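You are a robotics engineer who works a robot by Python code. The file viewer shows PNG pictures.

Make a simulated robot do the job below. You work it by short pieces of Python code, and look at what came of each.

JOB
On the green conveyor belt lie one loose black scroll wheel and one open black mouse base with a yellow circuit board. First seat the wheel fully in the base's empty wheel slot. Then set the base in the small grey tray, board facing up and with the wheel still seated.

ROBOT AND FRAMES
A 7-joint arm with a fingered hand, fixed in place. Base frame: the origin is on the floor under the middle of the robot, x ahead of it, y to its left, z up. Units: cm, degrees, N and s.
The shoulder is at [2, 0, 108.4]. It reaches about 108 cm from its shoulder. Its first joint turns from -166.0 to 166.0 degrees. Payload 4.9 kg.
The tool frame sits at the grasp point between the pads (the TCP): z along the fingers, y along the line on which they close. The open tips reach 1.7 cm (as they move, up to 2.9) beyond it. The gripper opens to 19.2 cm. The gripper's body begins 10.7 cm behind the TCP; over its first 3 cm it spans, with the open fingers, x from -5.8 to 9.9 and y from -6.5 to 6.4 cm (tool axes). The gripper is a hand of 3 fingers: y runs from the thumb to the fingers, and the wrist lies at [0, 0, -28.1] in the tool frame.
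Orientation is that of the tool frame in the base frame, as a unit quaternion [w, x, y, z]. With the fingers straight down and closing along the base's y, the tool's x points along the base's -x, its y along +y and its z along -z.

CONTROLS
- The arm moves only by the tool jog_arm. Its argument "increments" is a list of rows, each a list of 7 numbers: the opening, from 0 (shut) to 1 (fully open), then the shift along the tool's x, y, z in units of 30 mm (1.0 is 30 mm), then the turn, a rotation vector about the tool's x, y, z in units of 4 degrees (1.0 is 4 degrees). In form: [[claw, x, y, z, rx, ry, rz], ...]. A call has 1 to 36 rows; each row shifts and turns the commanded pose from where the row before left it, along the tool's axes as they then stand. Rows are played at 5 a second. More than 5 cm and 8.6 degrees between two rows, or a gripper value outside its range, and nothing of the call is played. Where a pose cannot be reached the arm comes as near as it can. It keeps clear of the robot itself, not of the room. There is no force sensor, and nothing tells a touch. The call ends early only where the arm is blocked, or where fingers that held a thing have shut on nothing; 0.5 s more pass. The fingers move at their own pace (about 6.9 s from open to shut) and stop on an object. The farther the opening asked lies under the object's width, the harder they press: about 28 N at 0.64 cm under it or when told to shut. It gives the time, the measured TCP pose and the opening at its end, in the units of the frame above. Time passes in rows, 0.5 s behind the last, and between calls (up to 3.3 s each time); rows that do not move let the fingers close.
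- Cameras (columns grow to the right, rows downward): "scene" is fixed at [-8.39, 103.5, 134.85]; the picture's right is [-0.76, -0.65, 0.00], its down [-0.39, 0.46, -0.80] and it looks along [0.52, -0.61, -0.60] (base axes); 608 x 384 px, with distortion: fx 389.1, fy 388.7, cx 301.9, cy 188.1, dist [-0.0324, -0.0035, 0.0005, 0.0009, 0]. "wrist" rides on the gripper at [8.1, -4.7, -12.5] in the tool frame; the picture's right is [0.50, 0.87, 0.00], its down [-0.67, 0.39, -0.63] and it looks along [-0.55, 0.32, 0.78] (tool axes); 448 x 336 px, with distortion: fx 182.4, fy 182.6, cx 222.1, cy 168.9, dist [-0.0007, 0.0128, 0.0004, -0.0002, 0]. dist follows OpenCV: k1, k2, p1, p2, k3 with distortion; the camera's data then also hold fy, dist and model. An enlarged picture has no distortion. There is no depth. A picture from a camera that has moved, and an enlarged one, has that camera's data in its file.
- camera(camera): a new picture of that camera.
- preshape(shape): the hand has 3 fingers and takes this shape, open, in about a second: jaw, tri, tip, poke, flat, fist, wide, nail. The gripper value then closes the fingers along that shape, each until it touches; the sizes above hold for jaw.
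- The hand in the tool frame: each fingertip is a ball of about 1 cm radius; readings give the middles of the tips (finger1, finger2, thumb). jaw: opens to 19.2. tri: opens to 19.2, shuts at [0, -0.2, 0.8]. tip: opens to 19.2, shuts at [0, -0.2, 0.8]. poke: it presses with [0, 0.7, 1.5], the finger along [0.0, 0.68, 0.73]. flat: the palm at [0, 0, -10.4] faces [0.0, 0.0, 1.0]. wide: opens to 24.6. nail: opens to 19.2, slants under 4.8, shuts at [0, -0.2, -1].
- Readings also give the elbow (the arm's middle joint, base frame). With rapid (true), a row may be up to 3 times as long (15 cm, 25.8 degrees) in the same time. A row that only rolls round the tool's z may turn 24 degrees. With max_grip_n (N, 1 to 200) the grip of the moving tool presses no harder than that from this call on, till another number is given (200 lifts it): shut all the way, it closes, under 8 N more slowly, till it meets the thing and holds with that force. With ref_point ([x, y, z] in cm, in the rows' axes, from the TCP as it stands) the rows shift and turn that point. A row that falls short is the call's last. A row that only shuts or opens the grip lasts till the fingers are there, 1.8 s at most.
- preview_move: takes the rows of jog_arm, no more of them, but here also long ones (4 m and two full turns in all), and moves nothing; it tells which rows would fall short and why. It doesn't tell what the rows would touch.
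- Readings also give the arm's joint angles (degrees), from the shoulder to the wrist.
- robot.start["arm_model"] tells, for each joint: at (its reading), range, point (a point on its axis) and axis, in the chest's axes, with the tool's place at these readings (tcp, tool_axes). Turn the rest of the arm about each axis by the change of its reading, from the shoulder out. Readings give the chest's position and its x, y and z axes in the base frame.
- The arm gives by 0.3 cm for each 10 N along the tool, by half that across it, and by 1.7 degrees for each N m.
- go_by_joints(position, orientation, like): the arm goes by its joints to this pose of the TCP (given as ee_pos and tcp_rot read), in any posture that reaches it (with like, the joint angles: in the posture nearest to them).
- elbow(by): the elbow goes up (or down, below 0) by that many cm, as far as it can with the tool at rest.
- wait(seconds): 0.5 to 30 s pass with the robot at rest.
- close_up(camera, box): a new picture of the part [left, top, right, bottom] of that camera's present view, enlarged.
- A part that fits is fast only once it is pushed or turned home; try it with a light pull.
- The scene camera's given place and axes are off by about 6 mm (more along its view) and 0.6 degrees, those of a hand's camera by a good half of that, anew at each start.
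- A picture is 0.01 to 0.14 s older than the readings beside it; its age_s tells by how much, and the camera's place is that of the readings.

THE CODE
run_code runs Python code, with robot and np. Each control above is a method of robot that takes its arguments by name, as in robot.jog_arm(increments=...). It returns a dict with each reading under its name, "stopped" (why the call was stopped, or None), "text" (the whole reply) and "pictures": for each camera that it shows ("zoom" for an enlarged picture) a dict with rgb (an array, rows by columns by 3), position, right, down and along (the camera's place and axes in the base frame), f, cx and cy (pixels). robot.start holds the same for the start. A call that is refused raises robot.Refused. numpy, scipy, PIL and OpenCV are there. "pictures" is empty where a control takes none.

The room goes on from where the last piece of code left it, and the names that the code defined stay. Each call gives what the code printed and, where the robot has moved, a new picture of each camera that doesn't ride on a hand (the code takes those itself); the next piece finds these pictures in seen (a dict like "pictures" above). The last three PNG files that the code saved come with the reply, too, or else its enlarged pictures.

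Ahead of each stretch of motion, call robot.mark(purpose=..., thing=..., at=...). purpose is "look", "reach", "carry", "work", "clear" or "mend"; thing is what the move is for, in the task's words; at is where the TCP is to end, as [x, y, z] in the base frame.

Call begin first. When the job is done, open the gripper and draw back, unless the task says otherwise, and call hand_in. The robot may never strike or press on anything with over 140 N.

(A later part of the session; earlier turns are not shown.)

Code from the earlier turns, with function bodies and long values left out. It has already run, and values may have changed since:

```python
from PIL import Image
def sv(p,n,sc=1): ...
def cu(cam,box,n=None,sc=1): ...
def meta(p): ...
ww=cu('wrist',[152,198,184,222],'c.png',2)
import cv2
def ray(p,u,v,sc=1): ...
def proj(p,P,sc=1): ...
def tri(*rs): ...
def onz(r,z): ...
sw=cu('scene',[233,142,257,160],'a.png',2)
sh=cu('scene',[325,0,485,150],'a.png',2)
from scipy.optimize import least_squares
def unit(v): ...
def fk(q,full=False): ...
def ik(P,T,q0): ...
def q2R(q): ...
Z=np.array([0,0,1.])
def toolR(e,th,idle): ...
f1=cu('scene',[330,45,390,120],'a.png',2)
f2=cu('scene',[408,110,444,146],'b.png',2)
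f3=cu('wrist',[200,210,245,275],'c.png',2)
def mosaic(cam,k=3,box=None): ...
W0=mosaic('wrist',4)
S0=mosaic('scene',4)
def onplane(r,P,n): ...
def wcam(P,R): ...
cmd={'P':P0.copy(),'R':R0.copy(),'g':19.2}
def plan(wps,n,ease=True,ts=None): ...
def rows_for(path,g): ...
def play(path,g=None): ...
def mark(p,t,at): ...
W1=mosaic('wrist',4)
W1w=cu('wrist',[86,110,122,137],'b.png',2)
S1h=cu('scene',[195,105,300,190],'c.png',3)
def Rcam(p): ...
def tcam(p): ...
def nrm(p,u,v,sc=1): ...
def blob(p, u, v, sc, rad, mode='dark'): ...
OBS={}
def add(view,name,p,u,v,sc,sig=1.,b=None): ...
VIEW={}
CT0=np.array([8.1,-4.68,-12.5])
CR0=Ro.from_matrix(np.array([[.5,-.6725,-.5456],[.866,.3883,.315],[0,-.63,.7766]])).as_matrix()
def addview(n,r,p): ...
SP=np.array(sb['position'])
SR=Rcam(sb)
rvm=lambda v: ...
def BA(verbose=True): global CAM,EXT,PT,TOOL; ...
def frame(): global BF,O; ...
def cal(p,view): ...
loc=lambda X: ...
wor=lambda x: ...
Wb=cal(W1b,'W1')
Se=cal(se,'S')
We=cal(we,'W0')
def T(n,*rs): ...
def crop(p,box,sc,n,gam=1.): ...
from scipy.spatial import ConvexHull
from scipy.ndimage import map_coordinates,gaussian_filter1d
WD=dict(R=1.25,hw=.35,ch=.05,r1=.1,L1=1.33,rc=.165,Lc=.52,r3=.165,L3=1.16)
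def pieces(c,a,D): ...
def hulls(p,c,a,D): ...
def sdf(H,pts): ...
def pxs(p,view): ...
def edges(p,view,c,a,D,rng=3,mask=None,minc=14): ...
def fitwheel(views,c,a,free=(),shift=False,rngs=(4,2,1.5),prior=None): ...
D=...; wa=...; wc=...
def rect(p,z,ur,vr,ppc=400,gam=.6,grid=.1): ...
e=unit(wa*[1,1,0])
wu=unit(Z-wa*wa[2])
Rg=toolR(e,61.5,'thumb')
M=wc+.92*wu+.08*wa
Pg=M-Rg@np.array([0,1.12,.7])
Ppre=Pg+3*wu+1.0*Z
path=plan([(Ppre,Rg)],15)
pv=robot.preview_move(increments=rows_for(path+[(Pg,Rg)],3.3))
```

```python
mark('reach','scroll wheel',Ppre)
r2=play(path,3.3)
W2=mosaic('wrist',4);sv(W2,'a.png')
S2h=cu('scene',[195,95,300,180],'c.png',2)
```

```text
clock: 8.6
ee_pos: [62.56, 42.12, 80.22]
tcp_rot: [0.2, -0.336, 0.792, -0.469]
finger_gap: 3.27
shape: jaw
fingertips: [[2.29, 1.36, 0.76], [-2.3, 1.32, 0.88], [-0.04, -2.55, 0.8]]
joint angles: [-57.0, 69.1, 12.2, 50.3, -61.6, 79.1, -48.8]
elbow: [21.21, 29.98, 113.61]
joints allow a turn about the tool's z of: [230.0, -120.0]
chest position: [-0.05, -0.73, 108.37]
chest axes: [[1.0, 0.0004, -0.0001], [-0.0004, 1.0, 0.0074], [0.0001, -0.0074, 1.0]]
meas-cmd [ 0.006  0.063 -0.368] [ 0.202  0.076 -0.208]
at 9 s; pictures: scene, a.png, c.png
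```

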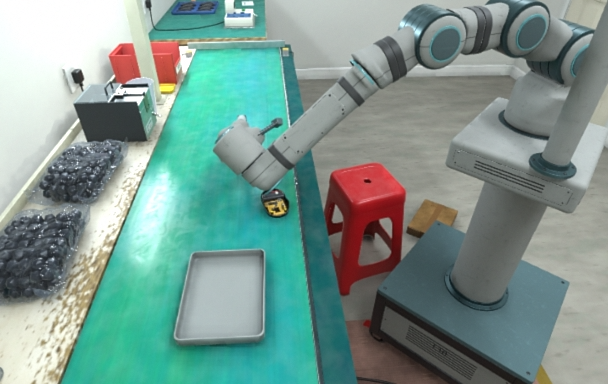

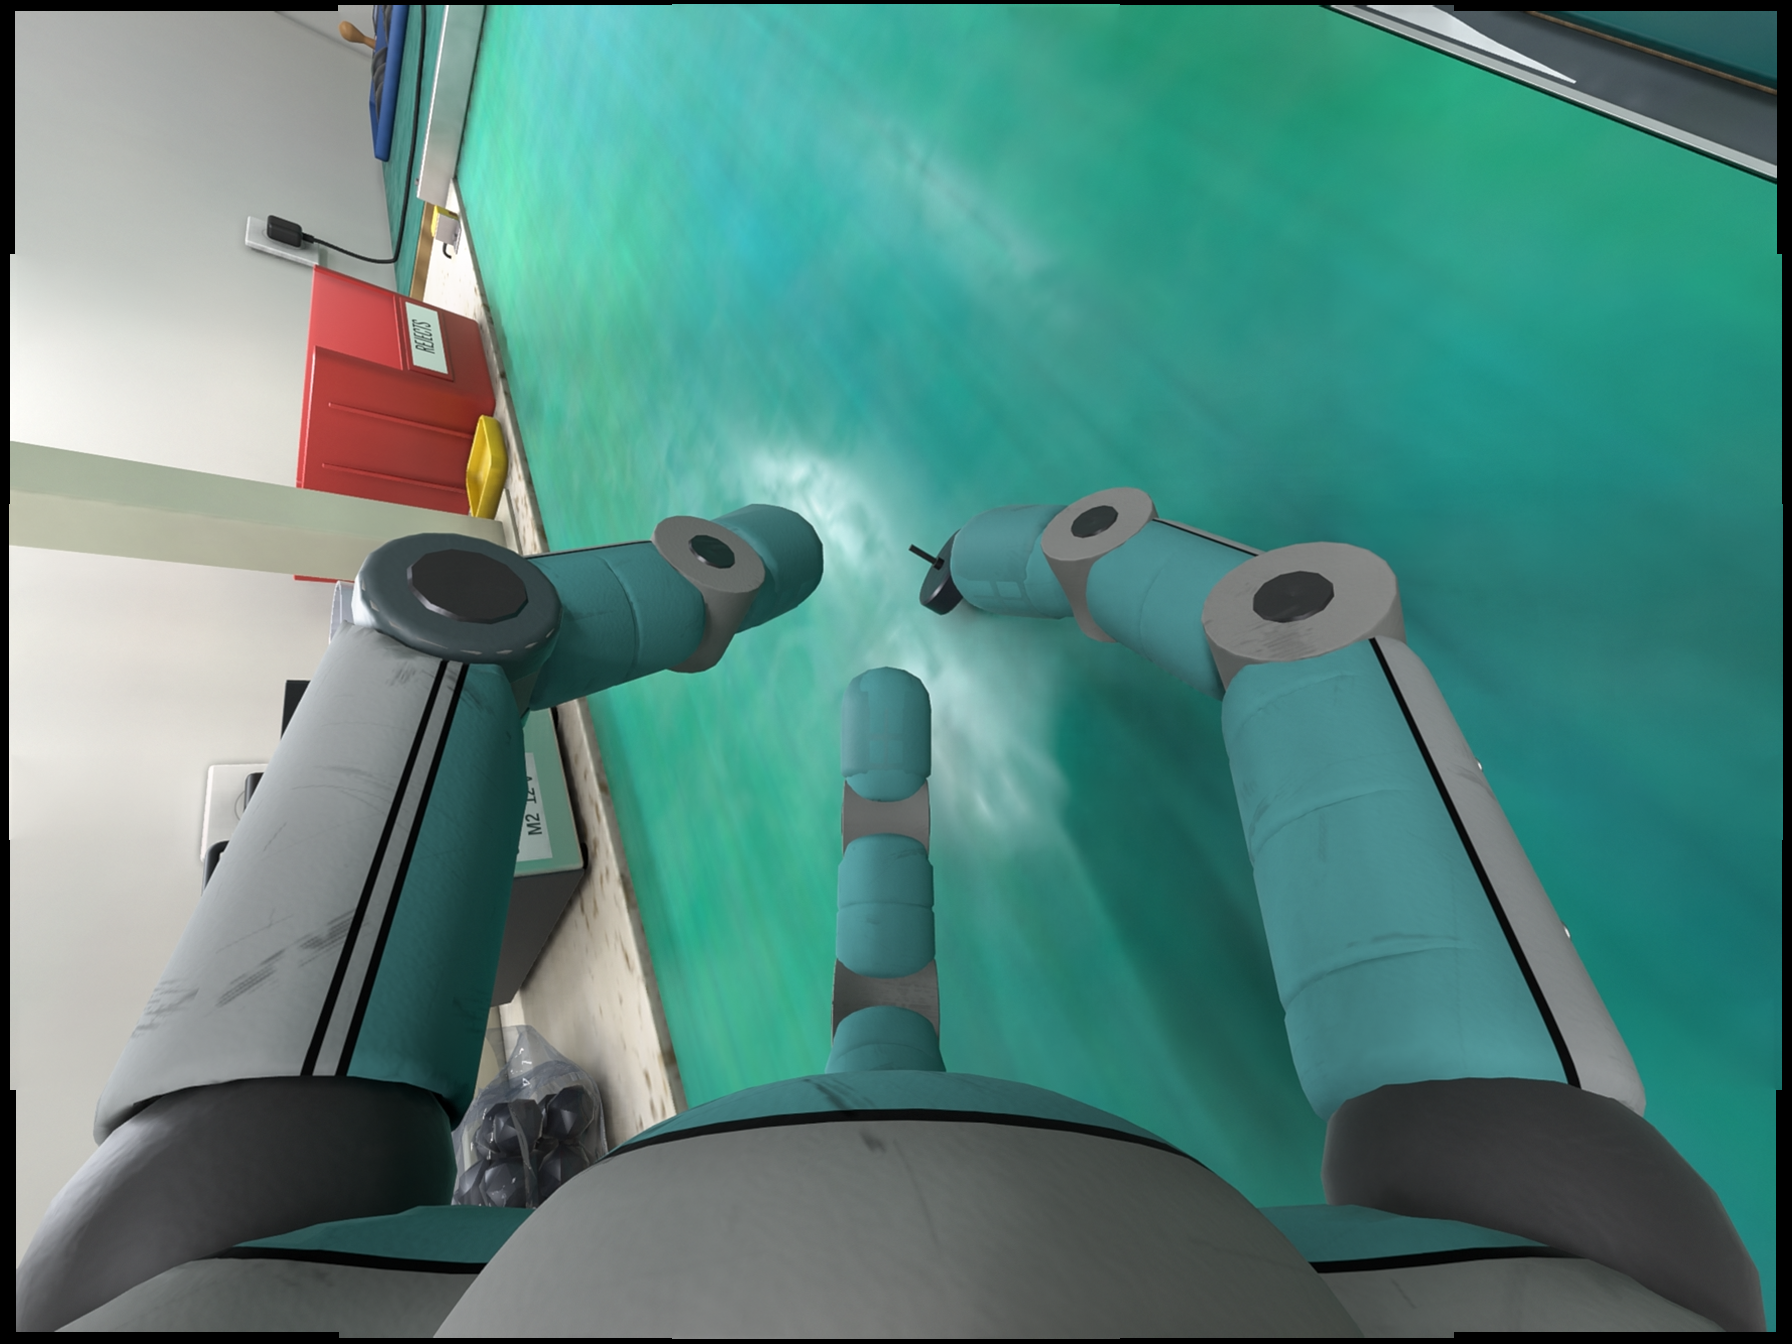

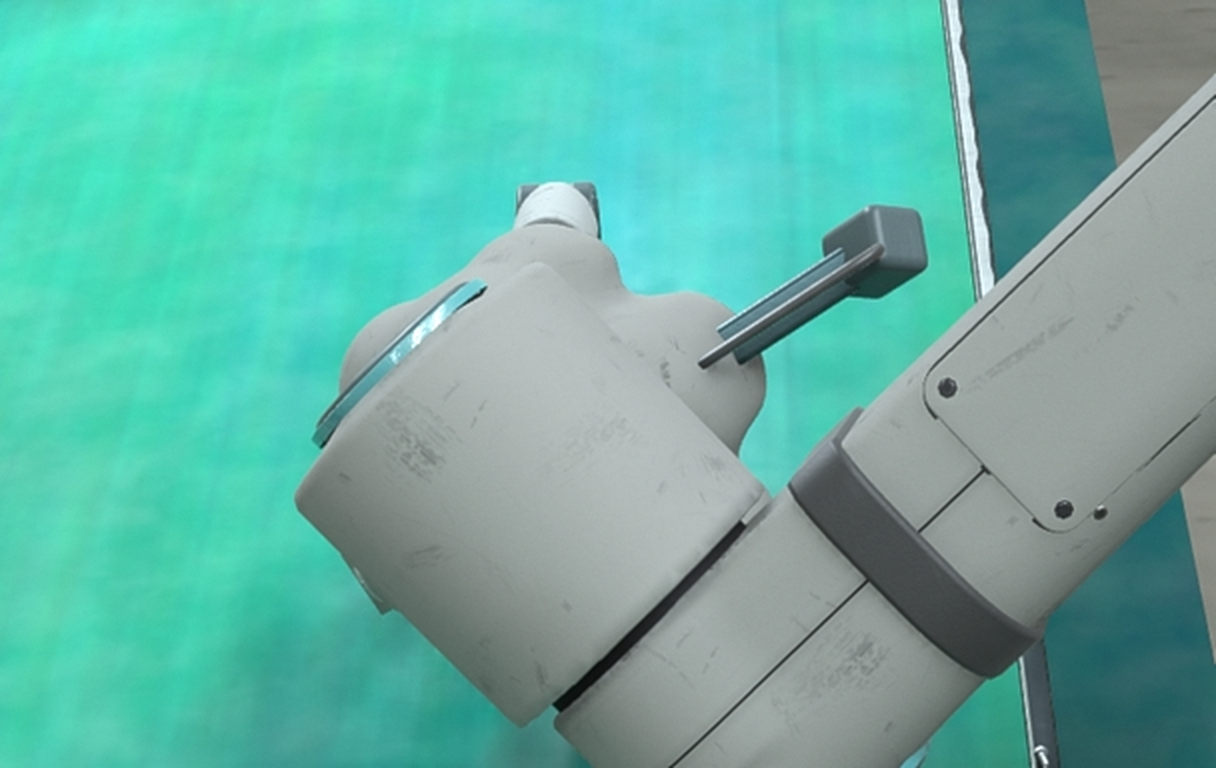

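```python
addview('W2',r2,W2)
Rt=VIEW['W2'][1];print(np.array(r2['ee_pos'])-(W2['position']-Rt@CT0),np.array(r2['ee_pos'])-fk(r2['joint angles'])[0])
BA(False)
W2z=mosaic('wrist',6,[170,115,285,205])
def overlay(p,n,sc=2,wheel=None,balls=(),pts=(),gam=.75,box=None):
    im=cv2.resize((255*(p['rgb']/255.)**gam).astype('uint8'),None,fx=sc,fy=sc,interpolation=cv2.INTER_CUBIC)
    pl=lambda uv,c:cv2.polylines(im,[np.round(((uv+.5)*sc-.5)*16).astype('int32')],True,c,1,cv2.LINE_AA,4)
    if wheel is not None:
        for h in hulls(p,*wheel,WD): pl(h[0],(255,255,0))
    for c,r_ in balls:
        d=unit(c-p['position']);b1=unit(np.cross(d,Z));b2=np.cross(d,b1);t=np.linspace(0,6.283,60)
        pl(proj(p,c+r_*(np.outer(np.cos(t),b1)+np.outer(np.sin(t),b2))),(255,0,0))
    for X in pts: cv2.drawMarker(im,tuple(int(round(t)) for t in proj(p,X,sc)[0]),(255,0,255),cv2.MARKER_CROSS,9)
    if box: im=im[box[1]:box[3],box[0]:box[2]]
    Image.fromarray(im).save(n)
Pt,Rt=TOOL['W2'];r_=2.62
overlay(cal(W2z,'W2'),'a.png',2,(wc,wa),[(Pt+Rt@np.array(x),.95) for x in([.866*r_,.5*r_,.79],[-.866*r_,.5*r_,.79],[0,-r_,.79])])
crop(S0,[250,130,900,620],2,'b.png');crop(W2,[220,170,620,900],2,'c.png')
```

```text
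[-0.067  0.01  -0.124] [ 0.105 -0.639  0.559]
at 9 s; pictures: a.png, b.png, c.png
```

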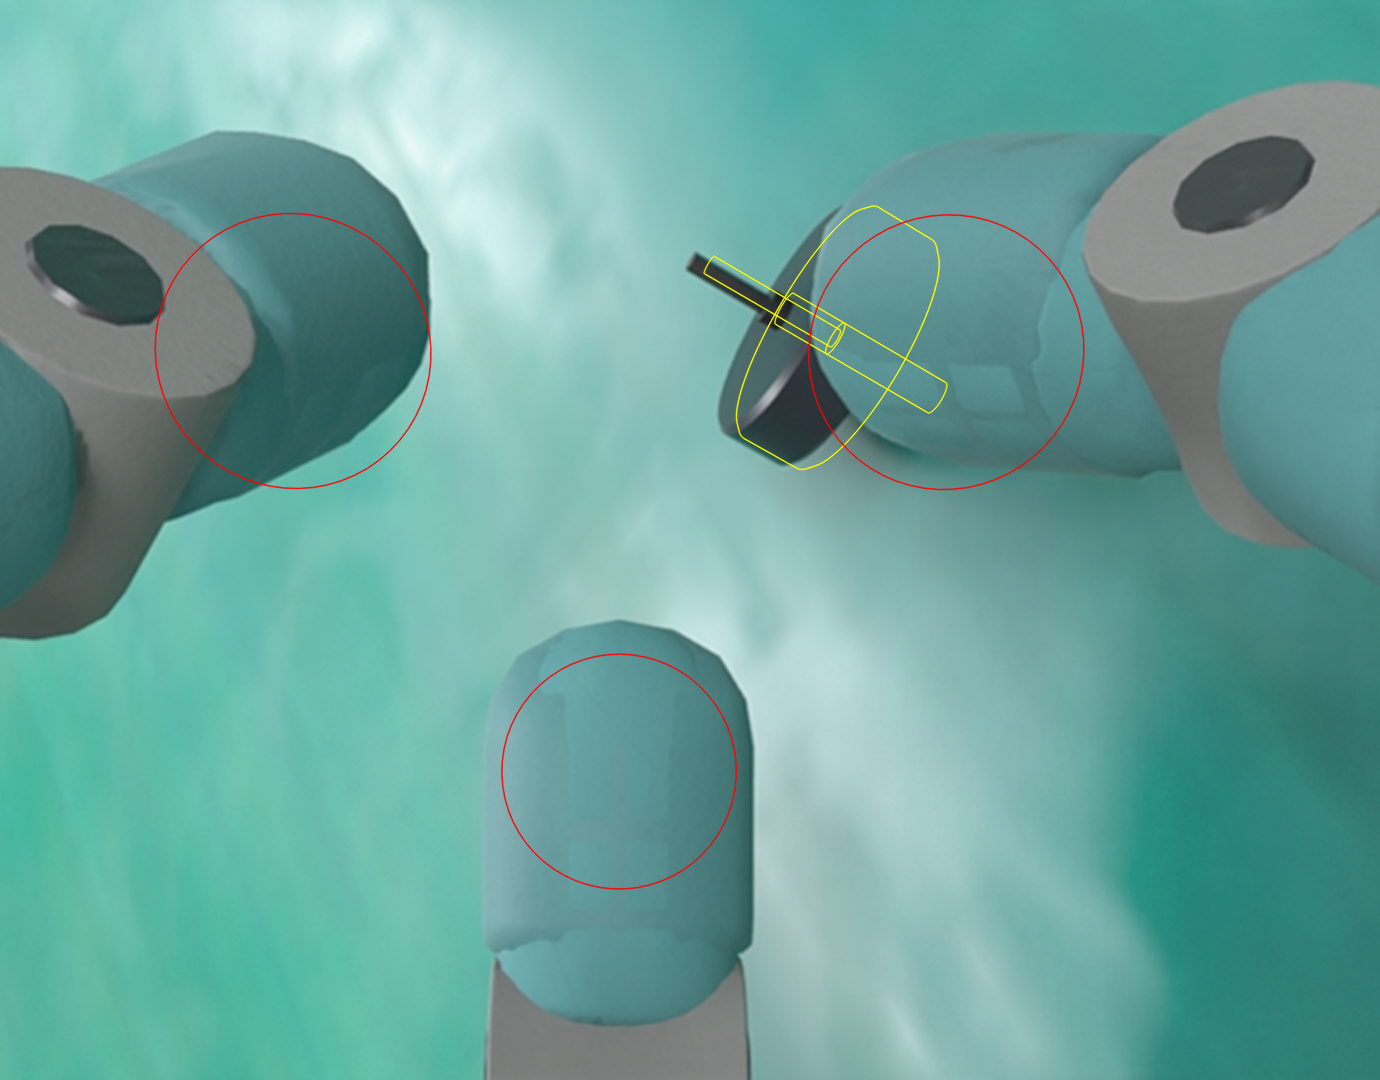

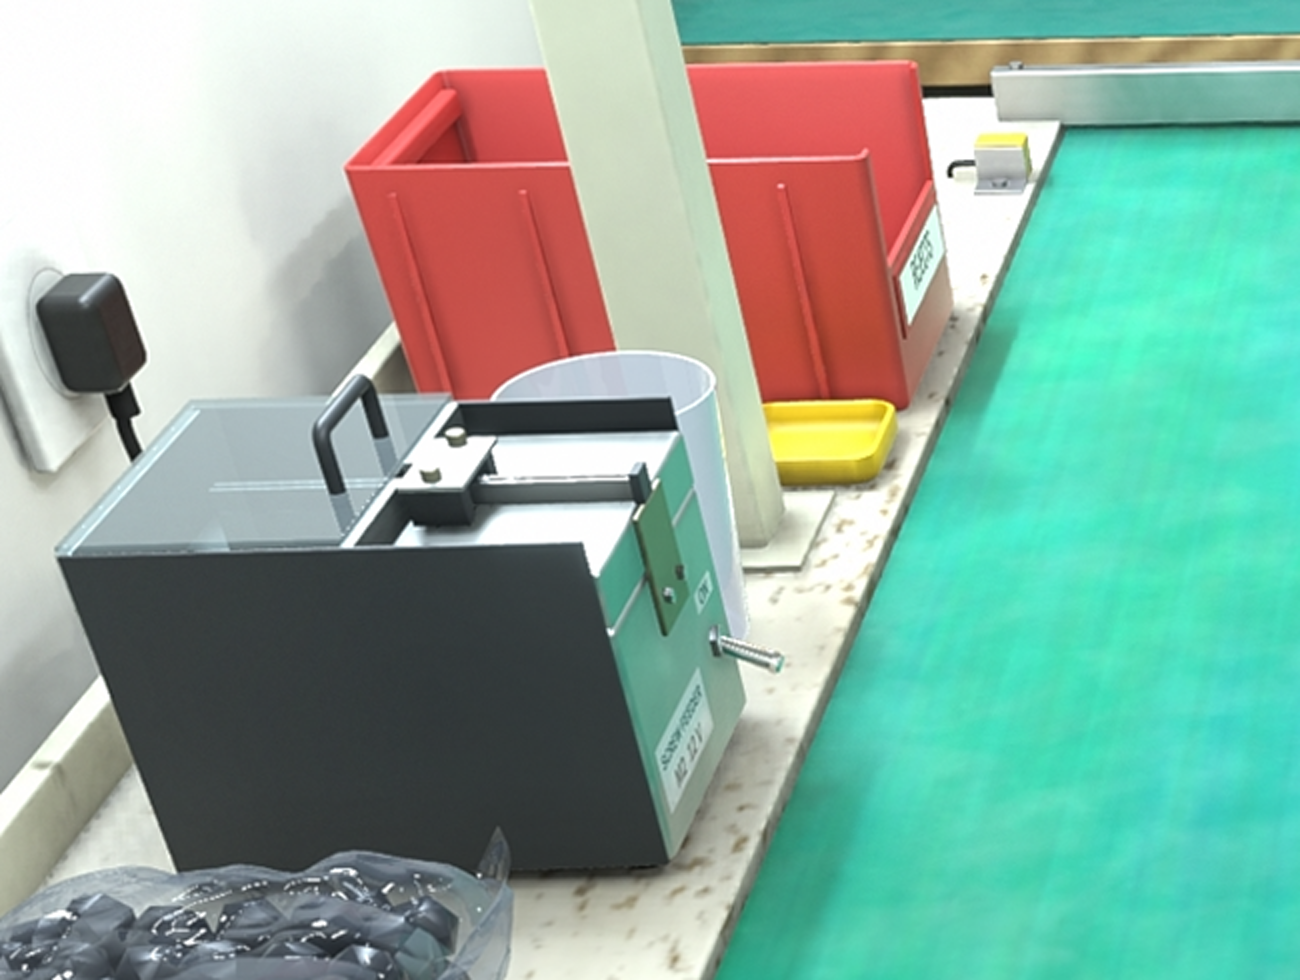

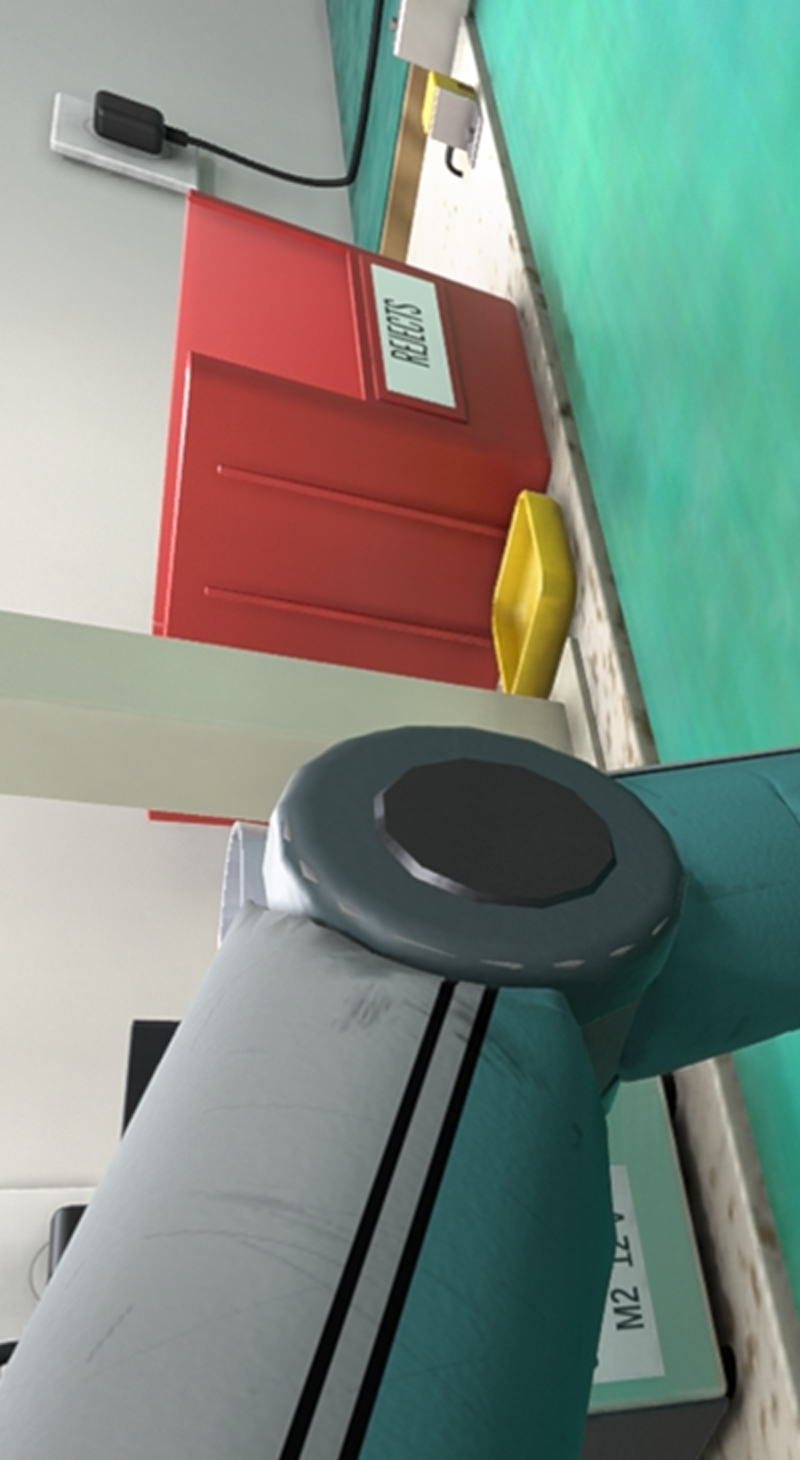

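```python
def addc(view,n,p,box,sc,u,v,sig=2): add(view,n,p,(u+.5)/sc-.5+box[0],(v+.5)/sc-.5+box[1],1,sig)
for n,(a,b) in {'l1':((936,205),(371,263)),'l2':((945,252),(434,281)),'l3':((909,328),(456,409)),'l4':((900,278),(387,390)),'rib1':((781,185),(219,468)),'bin1':((866,151),(189,353)),'bin2':((914,62),(189,191)),'plate':((836,491),(571,638)),'fl':((672,814),(664,1375)),'ff':((668,862),(727,1397)),'bolt':((1017,65),(393,23))}.items():
    addc('S',n,S0,[250,130],2,*a,2.5);addc('W2',n,W2,[220,170],2,*b,2.5)
def setwheelobs(view,p,c,a,sig=.7):
    for n,X in(('wA',c+a*WD['L1']),('w0',c)):
        add(view,n,p,*proj(p,X)[0],1,sig)
for k in list(OBS):
    if k[1] in('wB','wC'): del OBS[k]
WV={'S':(sw,None),'W0':(ww,None),'W1':(W1w,lambda x:x[1]<243),'W2':(W2z,lambda x:x[0]<400 or (x[1]>212 and x[0]<420) or (x[1]<118 and x[0]<416))}
def wheelobs(v,c0=None):
    p=cal(WV[v][0],v);c0=wc if c0 is None else c0;d=unit(c0-p['position'])
    c,a,_=fitwheel([(p,v,WV[v][1])],c0,wa,prior=lambda c,a:np.r_[np.repeat((c-c0)@d/.03,20),np.repeat((a-wa)/.01,20)])
    setwheelobs(v,p,c,a);return c,a
for v in('S','W0','W1'): wheelobs(v)
p=cal(W2z,'W2');wheelobs('W2',wc-p['right']*.17-p['down']*.03)
BA();frame();print(PT['w0'],PT['wA']-PT['w0'],O)
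def balls(v,r_,rad=.95,z=.79):
    Pt,Rt=TOOL[v];return [(Pt+Rt@np.array(x),rad) for x in([.866*r_,.5*r_,z],[-.866*r_,.5*r_,z],[0,-r_,z])]
overlay(cal(W0,'W0'),'a.png',1,None,balls('W0',10.58),box=[0,200,1792,1100])
overlay(cal(sh,'S'),'b.png',3,None,balls('W0',10.58),box=[300,500,1300,1152])
overlay(cal(S1h,'S'),'c.png',3,None,balls('W1',3.27),box=[300,500,1300,1152])
```

```text
n [126] mad 0.006 shift [[0.0, 0.0]]
n [127] mad 0.01 shift [[0.0, 0.0]]
n [217] mad 0.096 shift [[0.0, 0.0]]
n [251] mad 0.098 shift [[0.0, 0.0]]
[[-0.732 -0.57   0.566 -0.121  0.435 -0.056]
 [-0.108  0.085  0.023  0.158  0.254 -0.109]
 [-0.013  0.028 -0.017 -0.006 -0.027  0.079]
 [ 0.033 -0.024  0.024  0.004  0.027 -0.044]
 [-0.006  0.007 -0.018 -0.006  0.007 -0.024]] rms 0.26436742416508113 []
az 57.087315788424974 56.5650625793638
[64.951 39.904 76.058] [ 0.557 -0.534  1.108] [40.221 52.819 75.806]
at 9 s; pictures: a.png, b.png, c.png
```

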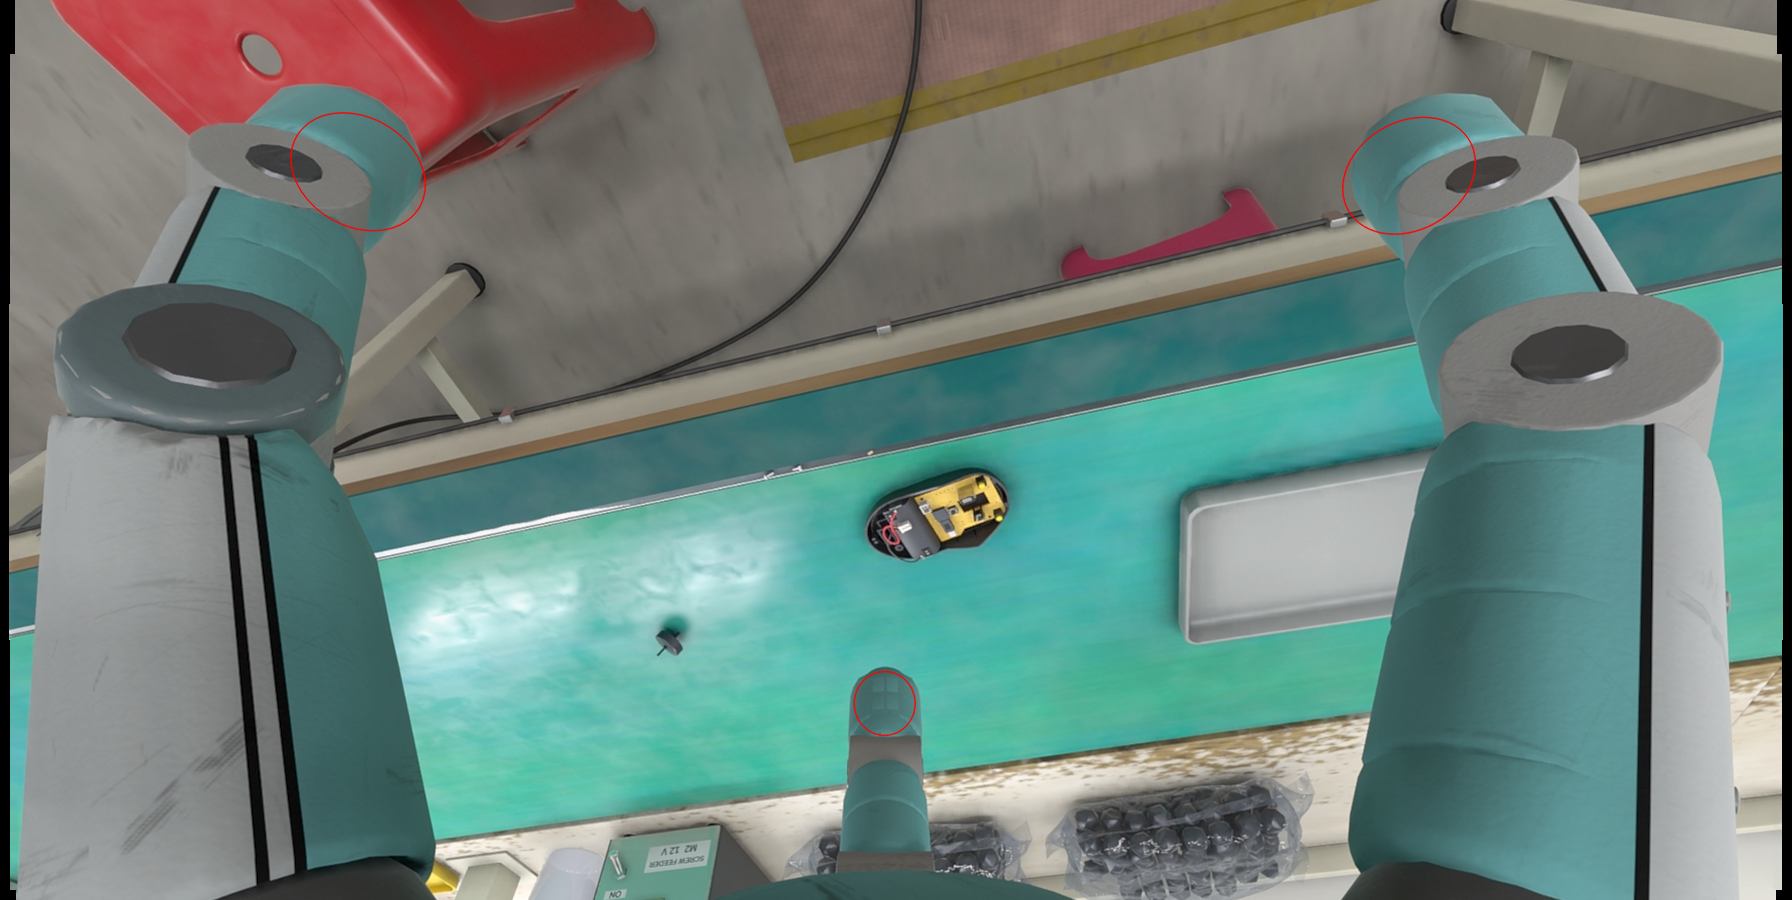

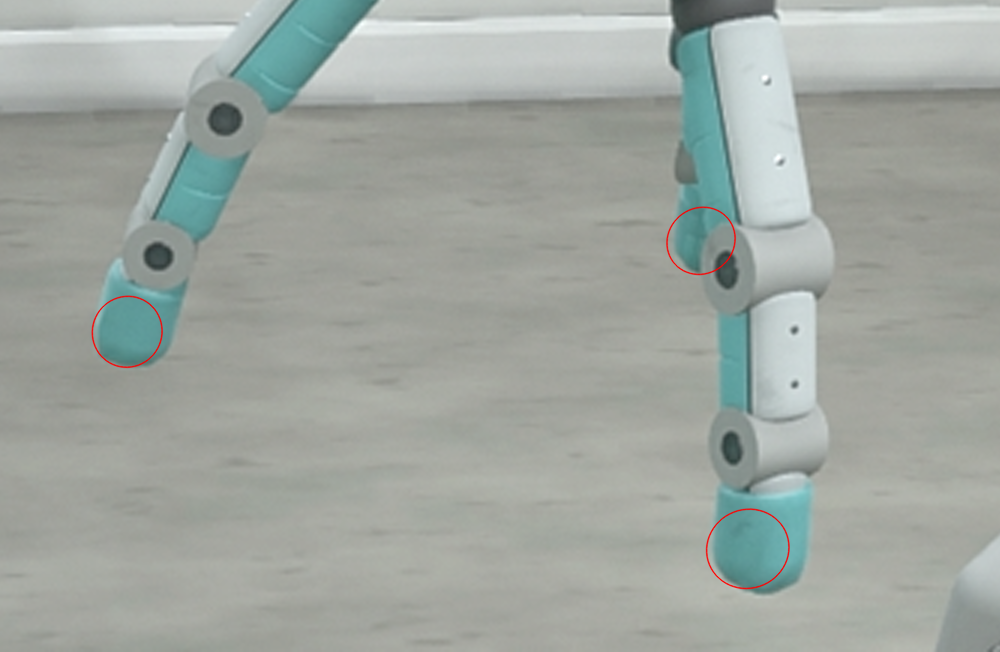

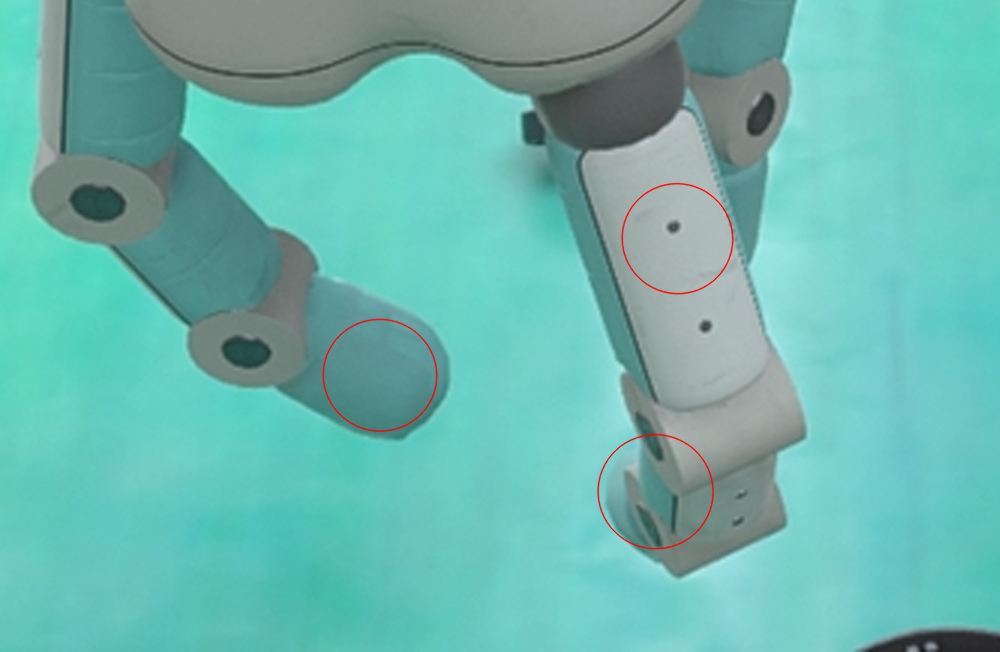

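```python
from scipy.sparse import lil_matrix
r1d=np.array([.866025,.5,0]);n1=np.array([.5,-.866025,0]);r2d=np.array([-.866025,.5,0]);n2=np.array([.5,.866025,0])
RT={'W0':10.58,'W1':3.27,'W2':2.62}
# (camera, pose, finger, joint, side, obs, sigma)
FO=[('W0','W0',1,'dip',1,nrm(W0,1483,371),.002),('W0','W0',1,'pip',1,nrm(W0,1569,550),.003),
('W1','W1',1,'dip',1,nrm(W1,1131,504.5),.002),('W1','W1',1,'pip',1,nrm(W1,1338,582),.003),
('W2','W2',1,'dip',1,nrm(W2z,1245,180,2),.002),('W2','W2',1,'pip',1,nrm(W2,1293,594),.003),
('S','W0',2,'dip',1,nrm(f1,464,541,2),.0005),('S','W0',2,'pip',1,nrm(f1,554,355,2),.0005),
('S','W0',1,'dip',-1,nrm(f2,518,282,2),.0005),('S','W0',1,'pip',-1,nrm(sh,1024,769,3),.0007),
('S','W1',2,'dip',1,nrm(S1h,546,853,3),.0005),('S','W1',2,'pip',1,nrm(S1h,396,704,3),.0005),
('S','W1',1,'dip',-1,nrm(S1h,949,1024,3),.0007),('S','W1',1,'pip',-1,nrm(S1h,948,936,3),.0007),
('S','W0',2,'tip',0,nrm(f1,435,636,2),.001),('S','W0',1,'tip',0,nrm(f2,602,570,2),.001),('S','W1',2,'tip',0,nrm(S1h,691,878,3),.001)]
FP=[('S','W0',1,nrm(f2,696,101,2)),('S','W0',1,nrm(sh,1066,580,3)),('S','W1',1,nrm(S1h,973,726,3)),('S','W1',1,nrm(S1h,1005,826,3)),('S','W1',1,nrm(S1h,1040,993,3)),
('W2','W2',2,nrm(W2z,619,780,2)),('W0','W0',2,nrm(f3,435,160,2)),('W0','W0',2,nrm(f3,437,560,2))]
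XP0=np.array([1.0,1.15,10.4,-1.5,9,-5.5,5.3,-.7,7,-4.7,4.7,-.6,6.6,-4.6,2.4,4.3,5.2,-11.5,7.])
def fingers(C,T,xp):
    res=[];J={}
    for i,v in enumerate(RT):
        J[v]=dict(dip=xp[2+4*i:4+4*i],pip=xp[4+4*i:6+4*i],tip=np.array([RT[v],.79]))
        res+=[(np.linalg.norm(J[v]['dip']-J[v]['tip'])-xp[14])/.03,(np.linalg.norm(J[v]['dip']-J[v]['pip'])-xp[15])/.01]
    for c,v,fi,j,sd,o,sg in FO:
        rd,nn=(r1d,n1) if fi==1 else (r2d,n2)
        X=T[v][0]+T[v][1]@(rd*J[v][j][0]+Z*J[v][j][1]+nn*sd*(xp[0] if j=='dip' else xp[1]))
        y=C[c][1].T@(X-C[c][0]);res+=list((y[:2]/y[2]-o)/sg)
    for (c,v,fi,o),rz in zip(FP,[(10.7,-3),(8.2,-8.5),(7.4,-8.8),(7.8,-6.9),(7.3,-3),(2.6,.3),(10,.8),(8,-5.5)]):
        rd,nn=(r1d,n1) if fi==1 else (r2d,n2)
        X=T[v][0]+T[v][1]@(rd*rz[0]+Z*rz[1]);d=unit(C[c][1]@np.r_[o,1]);Y=C[c][0]+d*((X-C[c][0])@d)
        res.append((Y-T[v][0])@(T[v][1]@nn)/(.03 if c!='S' else .2))
    return np.r_[res,(xp-XP0)/1.]
def BA(verbose=True):
    global CAM,PT,TOOL,EXT,XP
    vs=list(VIEW);names=sorted({n for v,n in OBS if sum(1 for a,b in OBS if b==n)>1})
    def cams(x):
        C={'S':(SP+x[0:3],SR@rvm(x[3:6]))};T={};ex=(CT0+x[6:9],CR0@rvm(x[9:12]))
        for i,v in enumerate(vs):
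            y=x[12+6*i:18+6*i];P=VIEW[v][0]+y[:3];R=rvm(y[3:])@VIEW[v][1];T[v]=(P,R);C[v]=(P+R@ex[0],R@ex[1])
        return C,T,ex
    nc=12+6*len(vs);C,_,_=cams(np.zeros(nc));nx=len(XP0)
    X0=[tri(*[(C[v][0],unit(C[v][1]@np.r_[o[0],1])) for (v,m),o in OBS.items() if m==n])[0] for n in names]
    keys=[k for k in OBS if k[1] in names];idx={n:i for i,n in enumerate(names)}
    sig=np.r_[[.7]*3,[.5]*3,[.3]*3,[.3]*3,np.tile([.07]*3+[.1]*3,len(vs))]
    flat=[idx[n] for n in ['a1','a2','a3','a4','b','c','d','e1','e2','e3'] if n in idx]
    ki=np.array([idx[k[1]] for k in keys]);ko=np.array([OBS[k][0] for k in keys]);ks=np.array([OBS[k][1] for k in keys])
    def f(x):
        C,T,ex=cams(x);X=x[nc+nx:].reshape(-1,3)
        Pc=np.array([C[k[0]][0] for k in keys]);Rc=np.array([C[k[0]][1] for k in keys])
        c=np.einsum('nij,ni->nj',Rc,X[ki]-Pc);r=(c[:,:2]/c[:,2:]-ko)/ks[:,None]
        return np.concatenate([r.ravel(),x[:nc]/sig,(X[flat,2]-X[flat,2].mean())/.004,fingers(C,T,x[nc:nc+nx])])
    r=least_squares(f,np.r_[np.zeros(nc),XP0,np.ravel(X0)])
    r=least_squares(f,r.x,loss='soft_l1',f_scale=2)
    CAM,TOOL,EXT=cams(r.x);PT=dict(zip(names,r.x[nc+nx:].reshape(-1,3)));XP=r.x[nc:nc+nx]
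    res=r.fun[:2*len(keys)].reshape(-1,2)
    if verbose: print(r.x[:nc].reshape(-1,6),'rms',res.std(),[(k,x.round(1).tolist()) for k,x in zip(keys,res) if abs(x).max()>2.5])
BA();frame();print(XP,fingers(CAM,TOOL,XP).round(1));print(PT['w0'],PT['wA']-PT['w0'],O,PT['chip'],loc(PT['c']),loc(PT['b']))
wc=PT['w0'];wa=unit(PT['wA']-wc)
overlay(cal(W2z,'W2'),'a.png',2,(wc,wa),balls('W2',2.62))
overlay(cal(S1h,'S'),'c.png',3,None,balls('W1',3.27),box=[300,500,1300,1152])
overlay(cal(W0,'W0'),'b.png',1,None,balls('W0',10.58),box=[0,200,1792,1100])
```

```text
[[-0.531 -0.554  0.499 -0.138  0.392 -0.176]
 [-0.371  0.144  0.13   0.134  0.341 -0.195]
 [-0.002  0.019 -0.039 -0.008 -0.019  0.059]
 [-0.004 -0.019  0.027 -0.014  0.038 -0.053]
 [ 0.011  0.005  0.006  0.007  0.    -0.006]] rms 0.2646326587379258 []
az 57.200723052079866 56.67295240662031
[  1.035   1.159  10.093  -1.871   8.654  -5.795   5.28   -1.058   6.825  -4.941   4.666  -1.01    6.35   -4.835   2.72    4.179   5.2   -11.5
   7.   ] [-0.5  0.   0.4 -0.   0.2 -0.  -0.1  0.2  0.  -0.  -0.5 -0.1  0.2  0.  -0.2 -0.1  0.   0.  -0.3 -0.5  0.2  0.   0.1 -0.3  0.3  0.2 -0.1 -0.   0.3
  0.1  0.1  0.5 -0.3  0.  -0.3  1.  -1.  -0.5  0.5 -1.   0.4 -0.9 -0.3 -0.2 -0.  -0.3 -0.5  0.   0.   0.  -0.3 -0.4 -0.3 -0.3 -0.  -0.4 -0.2 -0.2
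 -0.  -0.4 -0.2 -0.2  0.3 -0.1  0.   0.   0. ]
[65.169 40.054 75.971] [ 0.559 -0.533  1.106] [40.433 52.909 75.731] [40.798 44.939 74.994] [-0.818  1.397 -0.   ] [-0.82  -1.403  0.   ]
at 9 s; pictures: a.png, c.png, b.png
```

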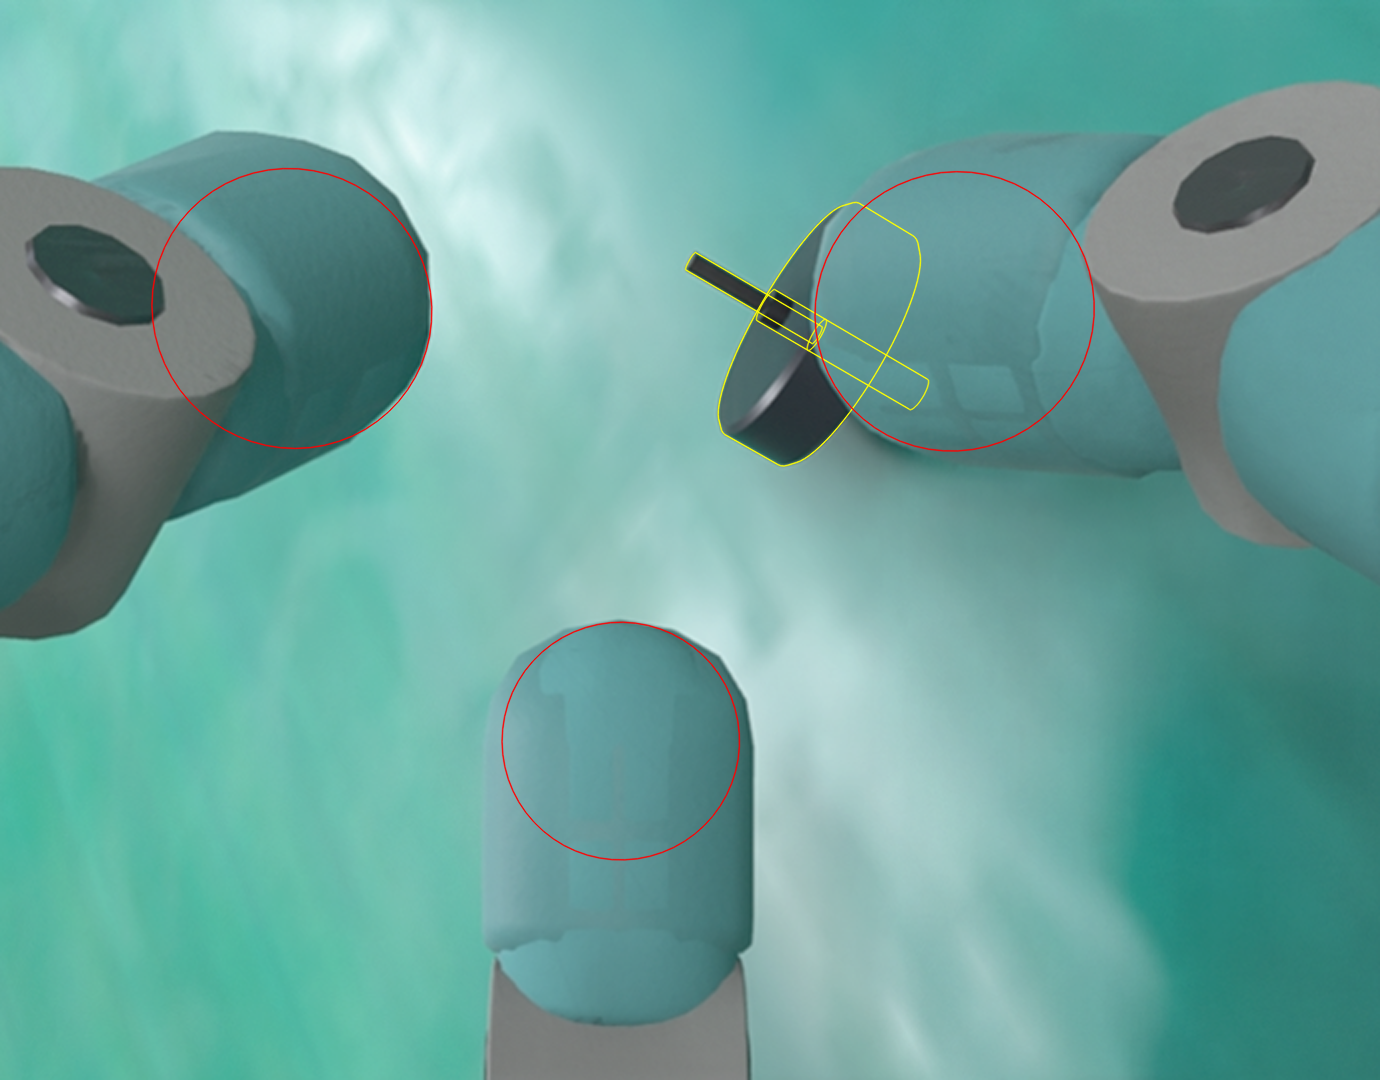

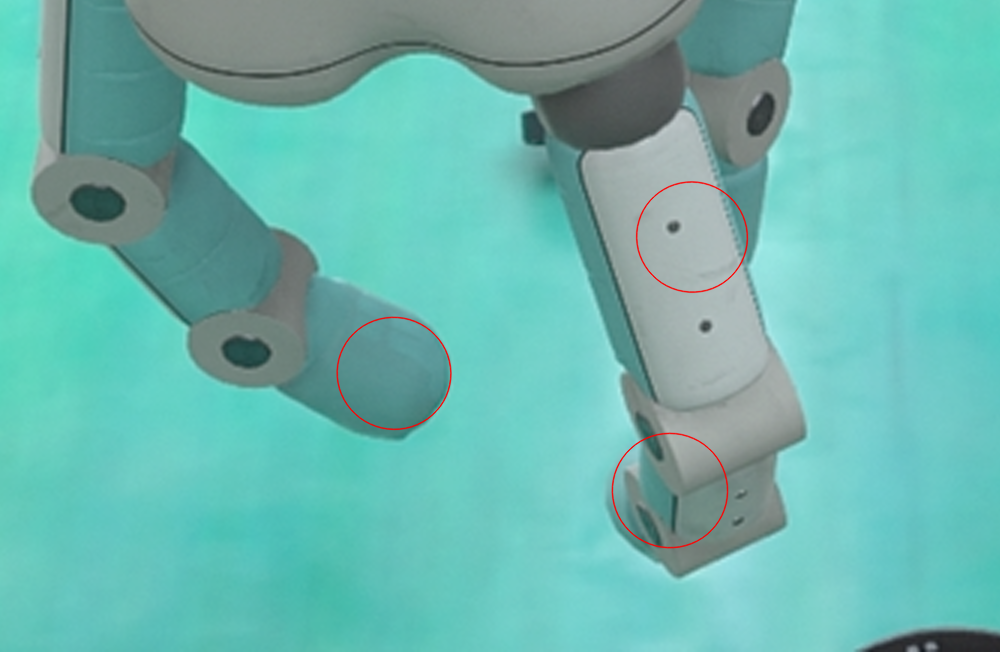

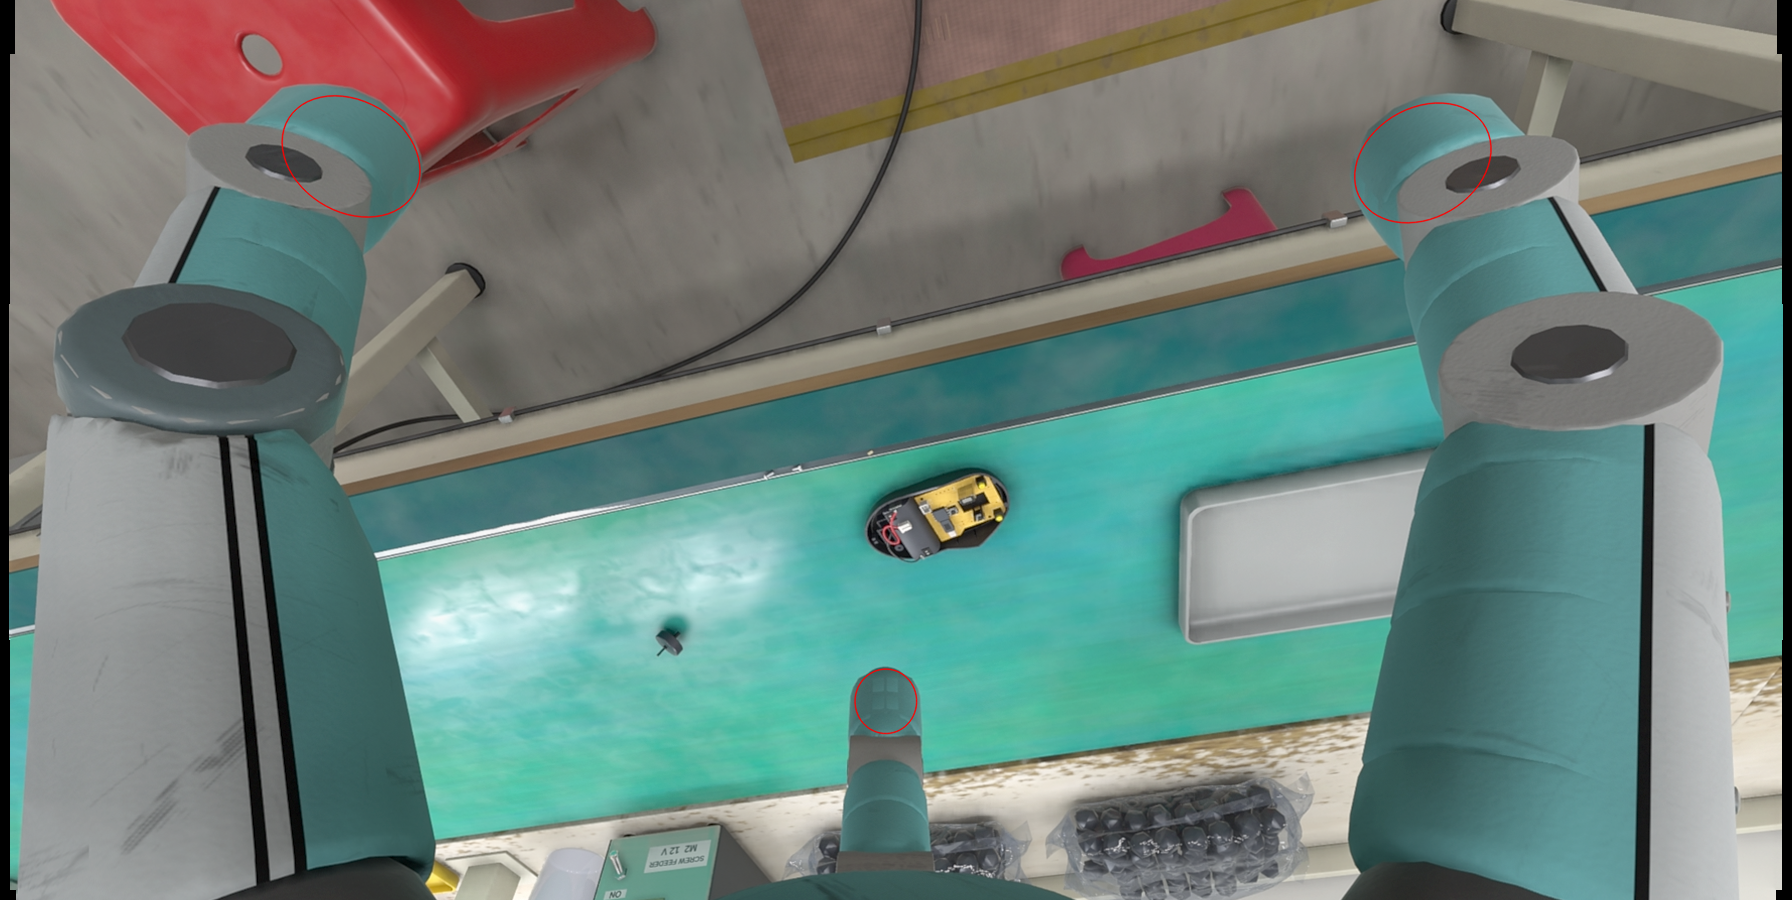

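```python
e=unit(wa*[1,1,0]);wu=unit(Z-wa*wa[2])
Rg=toolR(e,63,'thumb');M=wc+.85*wu+.1*wa;Pg=M-Rg@np.array([0,1.16,.79])
def tocmd(P,R,view):
    Pa,Ra=TOOL[view] if isinstance(view,str) else view
    return P+cmd['P']-Pa,R@Ra.T@cmd['R']
Pc,Rc=tocmd(Pg,Rg,'W2');print(Pg,Pc)
mark('reach','scroll wheel',Pg)
r3=play(plan([(Pc,Rc)],8),3.3)
W3=mosaic('wrist',4,[40,0,170,240]);W3z=mosaic('wrist',6,[170,115,285,205]);addview('W3',r3,W3)
def predict(v):
    TOOL[v]=VIEW[v];CAM[v]=(VIEW[v][0]+VIEW[v][1]@EXT[0],VIEW[v][1]@EXT[1])
predict('W3');print(TOOL['W3'][0]-Pg)
overlay(cal(W3z,'W3'),'a.png',2,(wc,wa),balls('W3',2.62))
```

```text
[64.577 40.618 77.932] [64.527 40.555 78.232]
clock: 10.4
ee_pos: [64.73, 40.59, 78.04]
tcp_rot: [0.205, -0.336, 0.784, -0.481]
finger_gap: 3.27
shape: jaw
fingertips: [[2.29, 1.36, 0.76], [-2.3, 1.32, 0.88], [-0.04, -2.55, 0.8]]
joint angles: [-55.0, 73.0, 11.9, 47.8, -64.3, 78.3, -48.3]
elbow: [22.39, 29.11, 111.38]
joints allow a turn about the tool's z of: [230.0, -120.0]
chest position: [-0.05, -0.73, 108.37]
chest axes: [[1.0, 0.0004, -0.0001], [-0.0004, 1.0, 0.0074], [0.0001, -0.0074, 1.0]]
meas-cmd [ 0.203  0.035 -0.192] [ 0.061  0.099 -0.012]
[ 0.08  -0.004  0.081]
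at 10 s; pictures: scene, a.png
```

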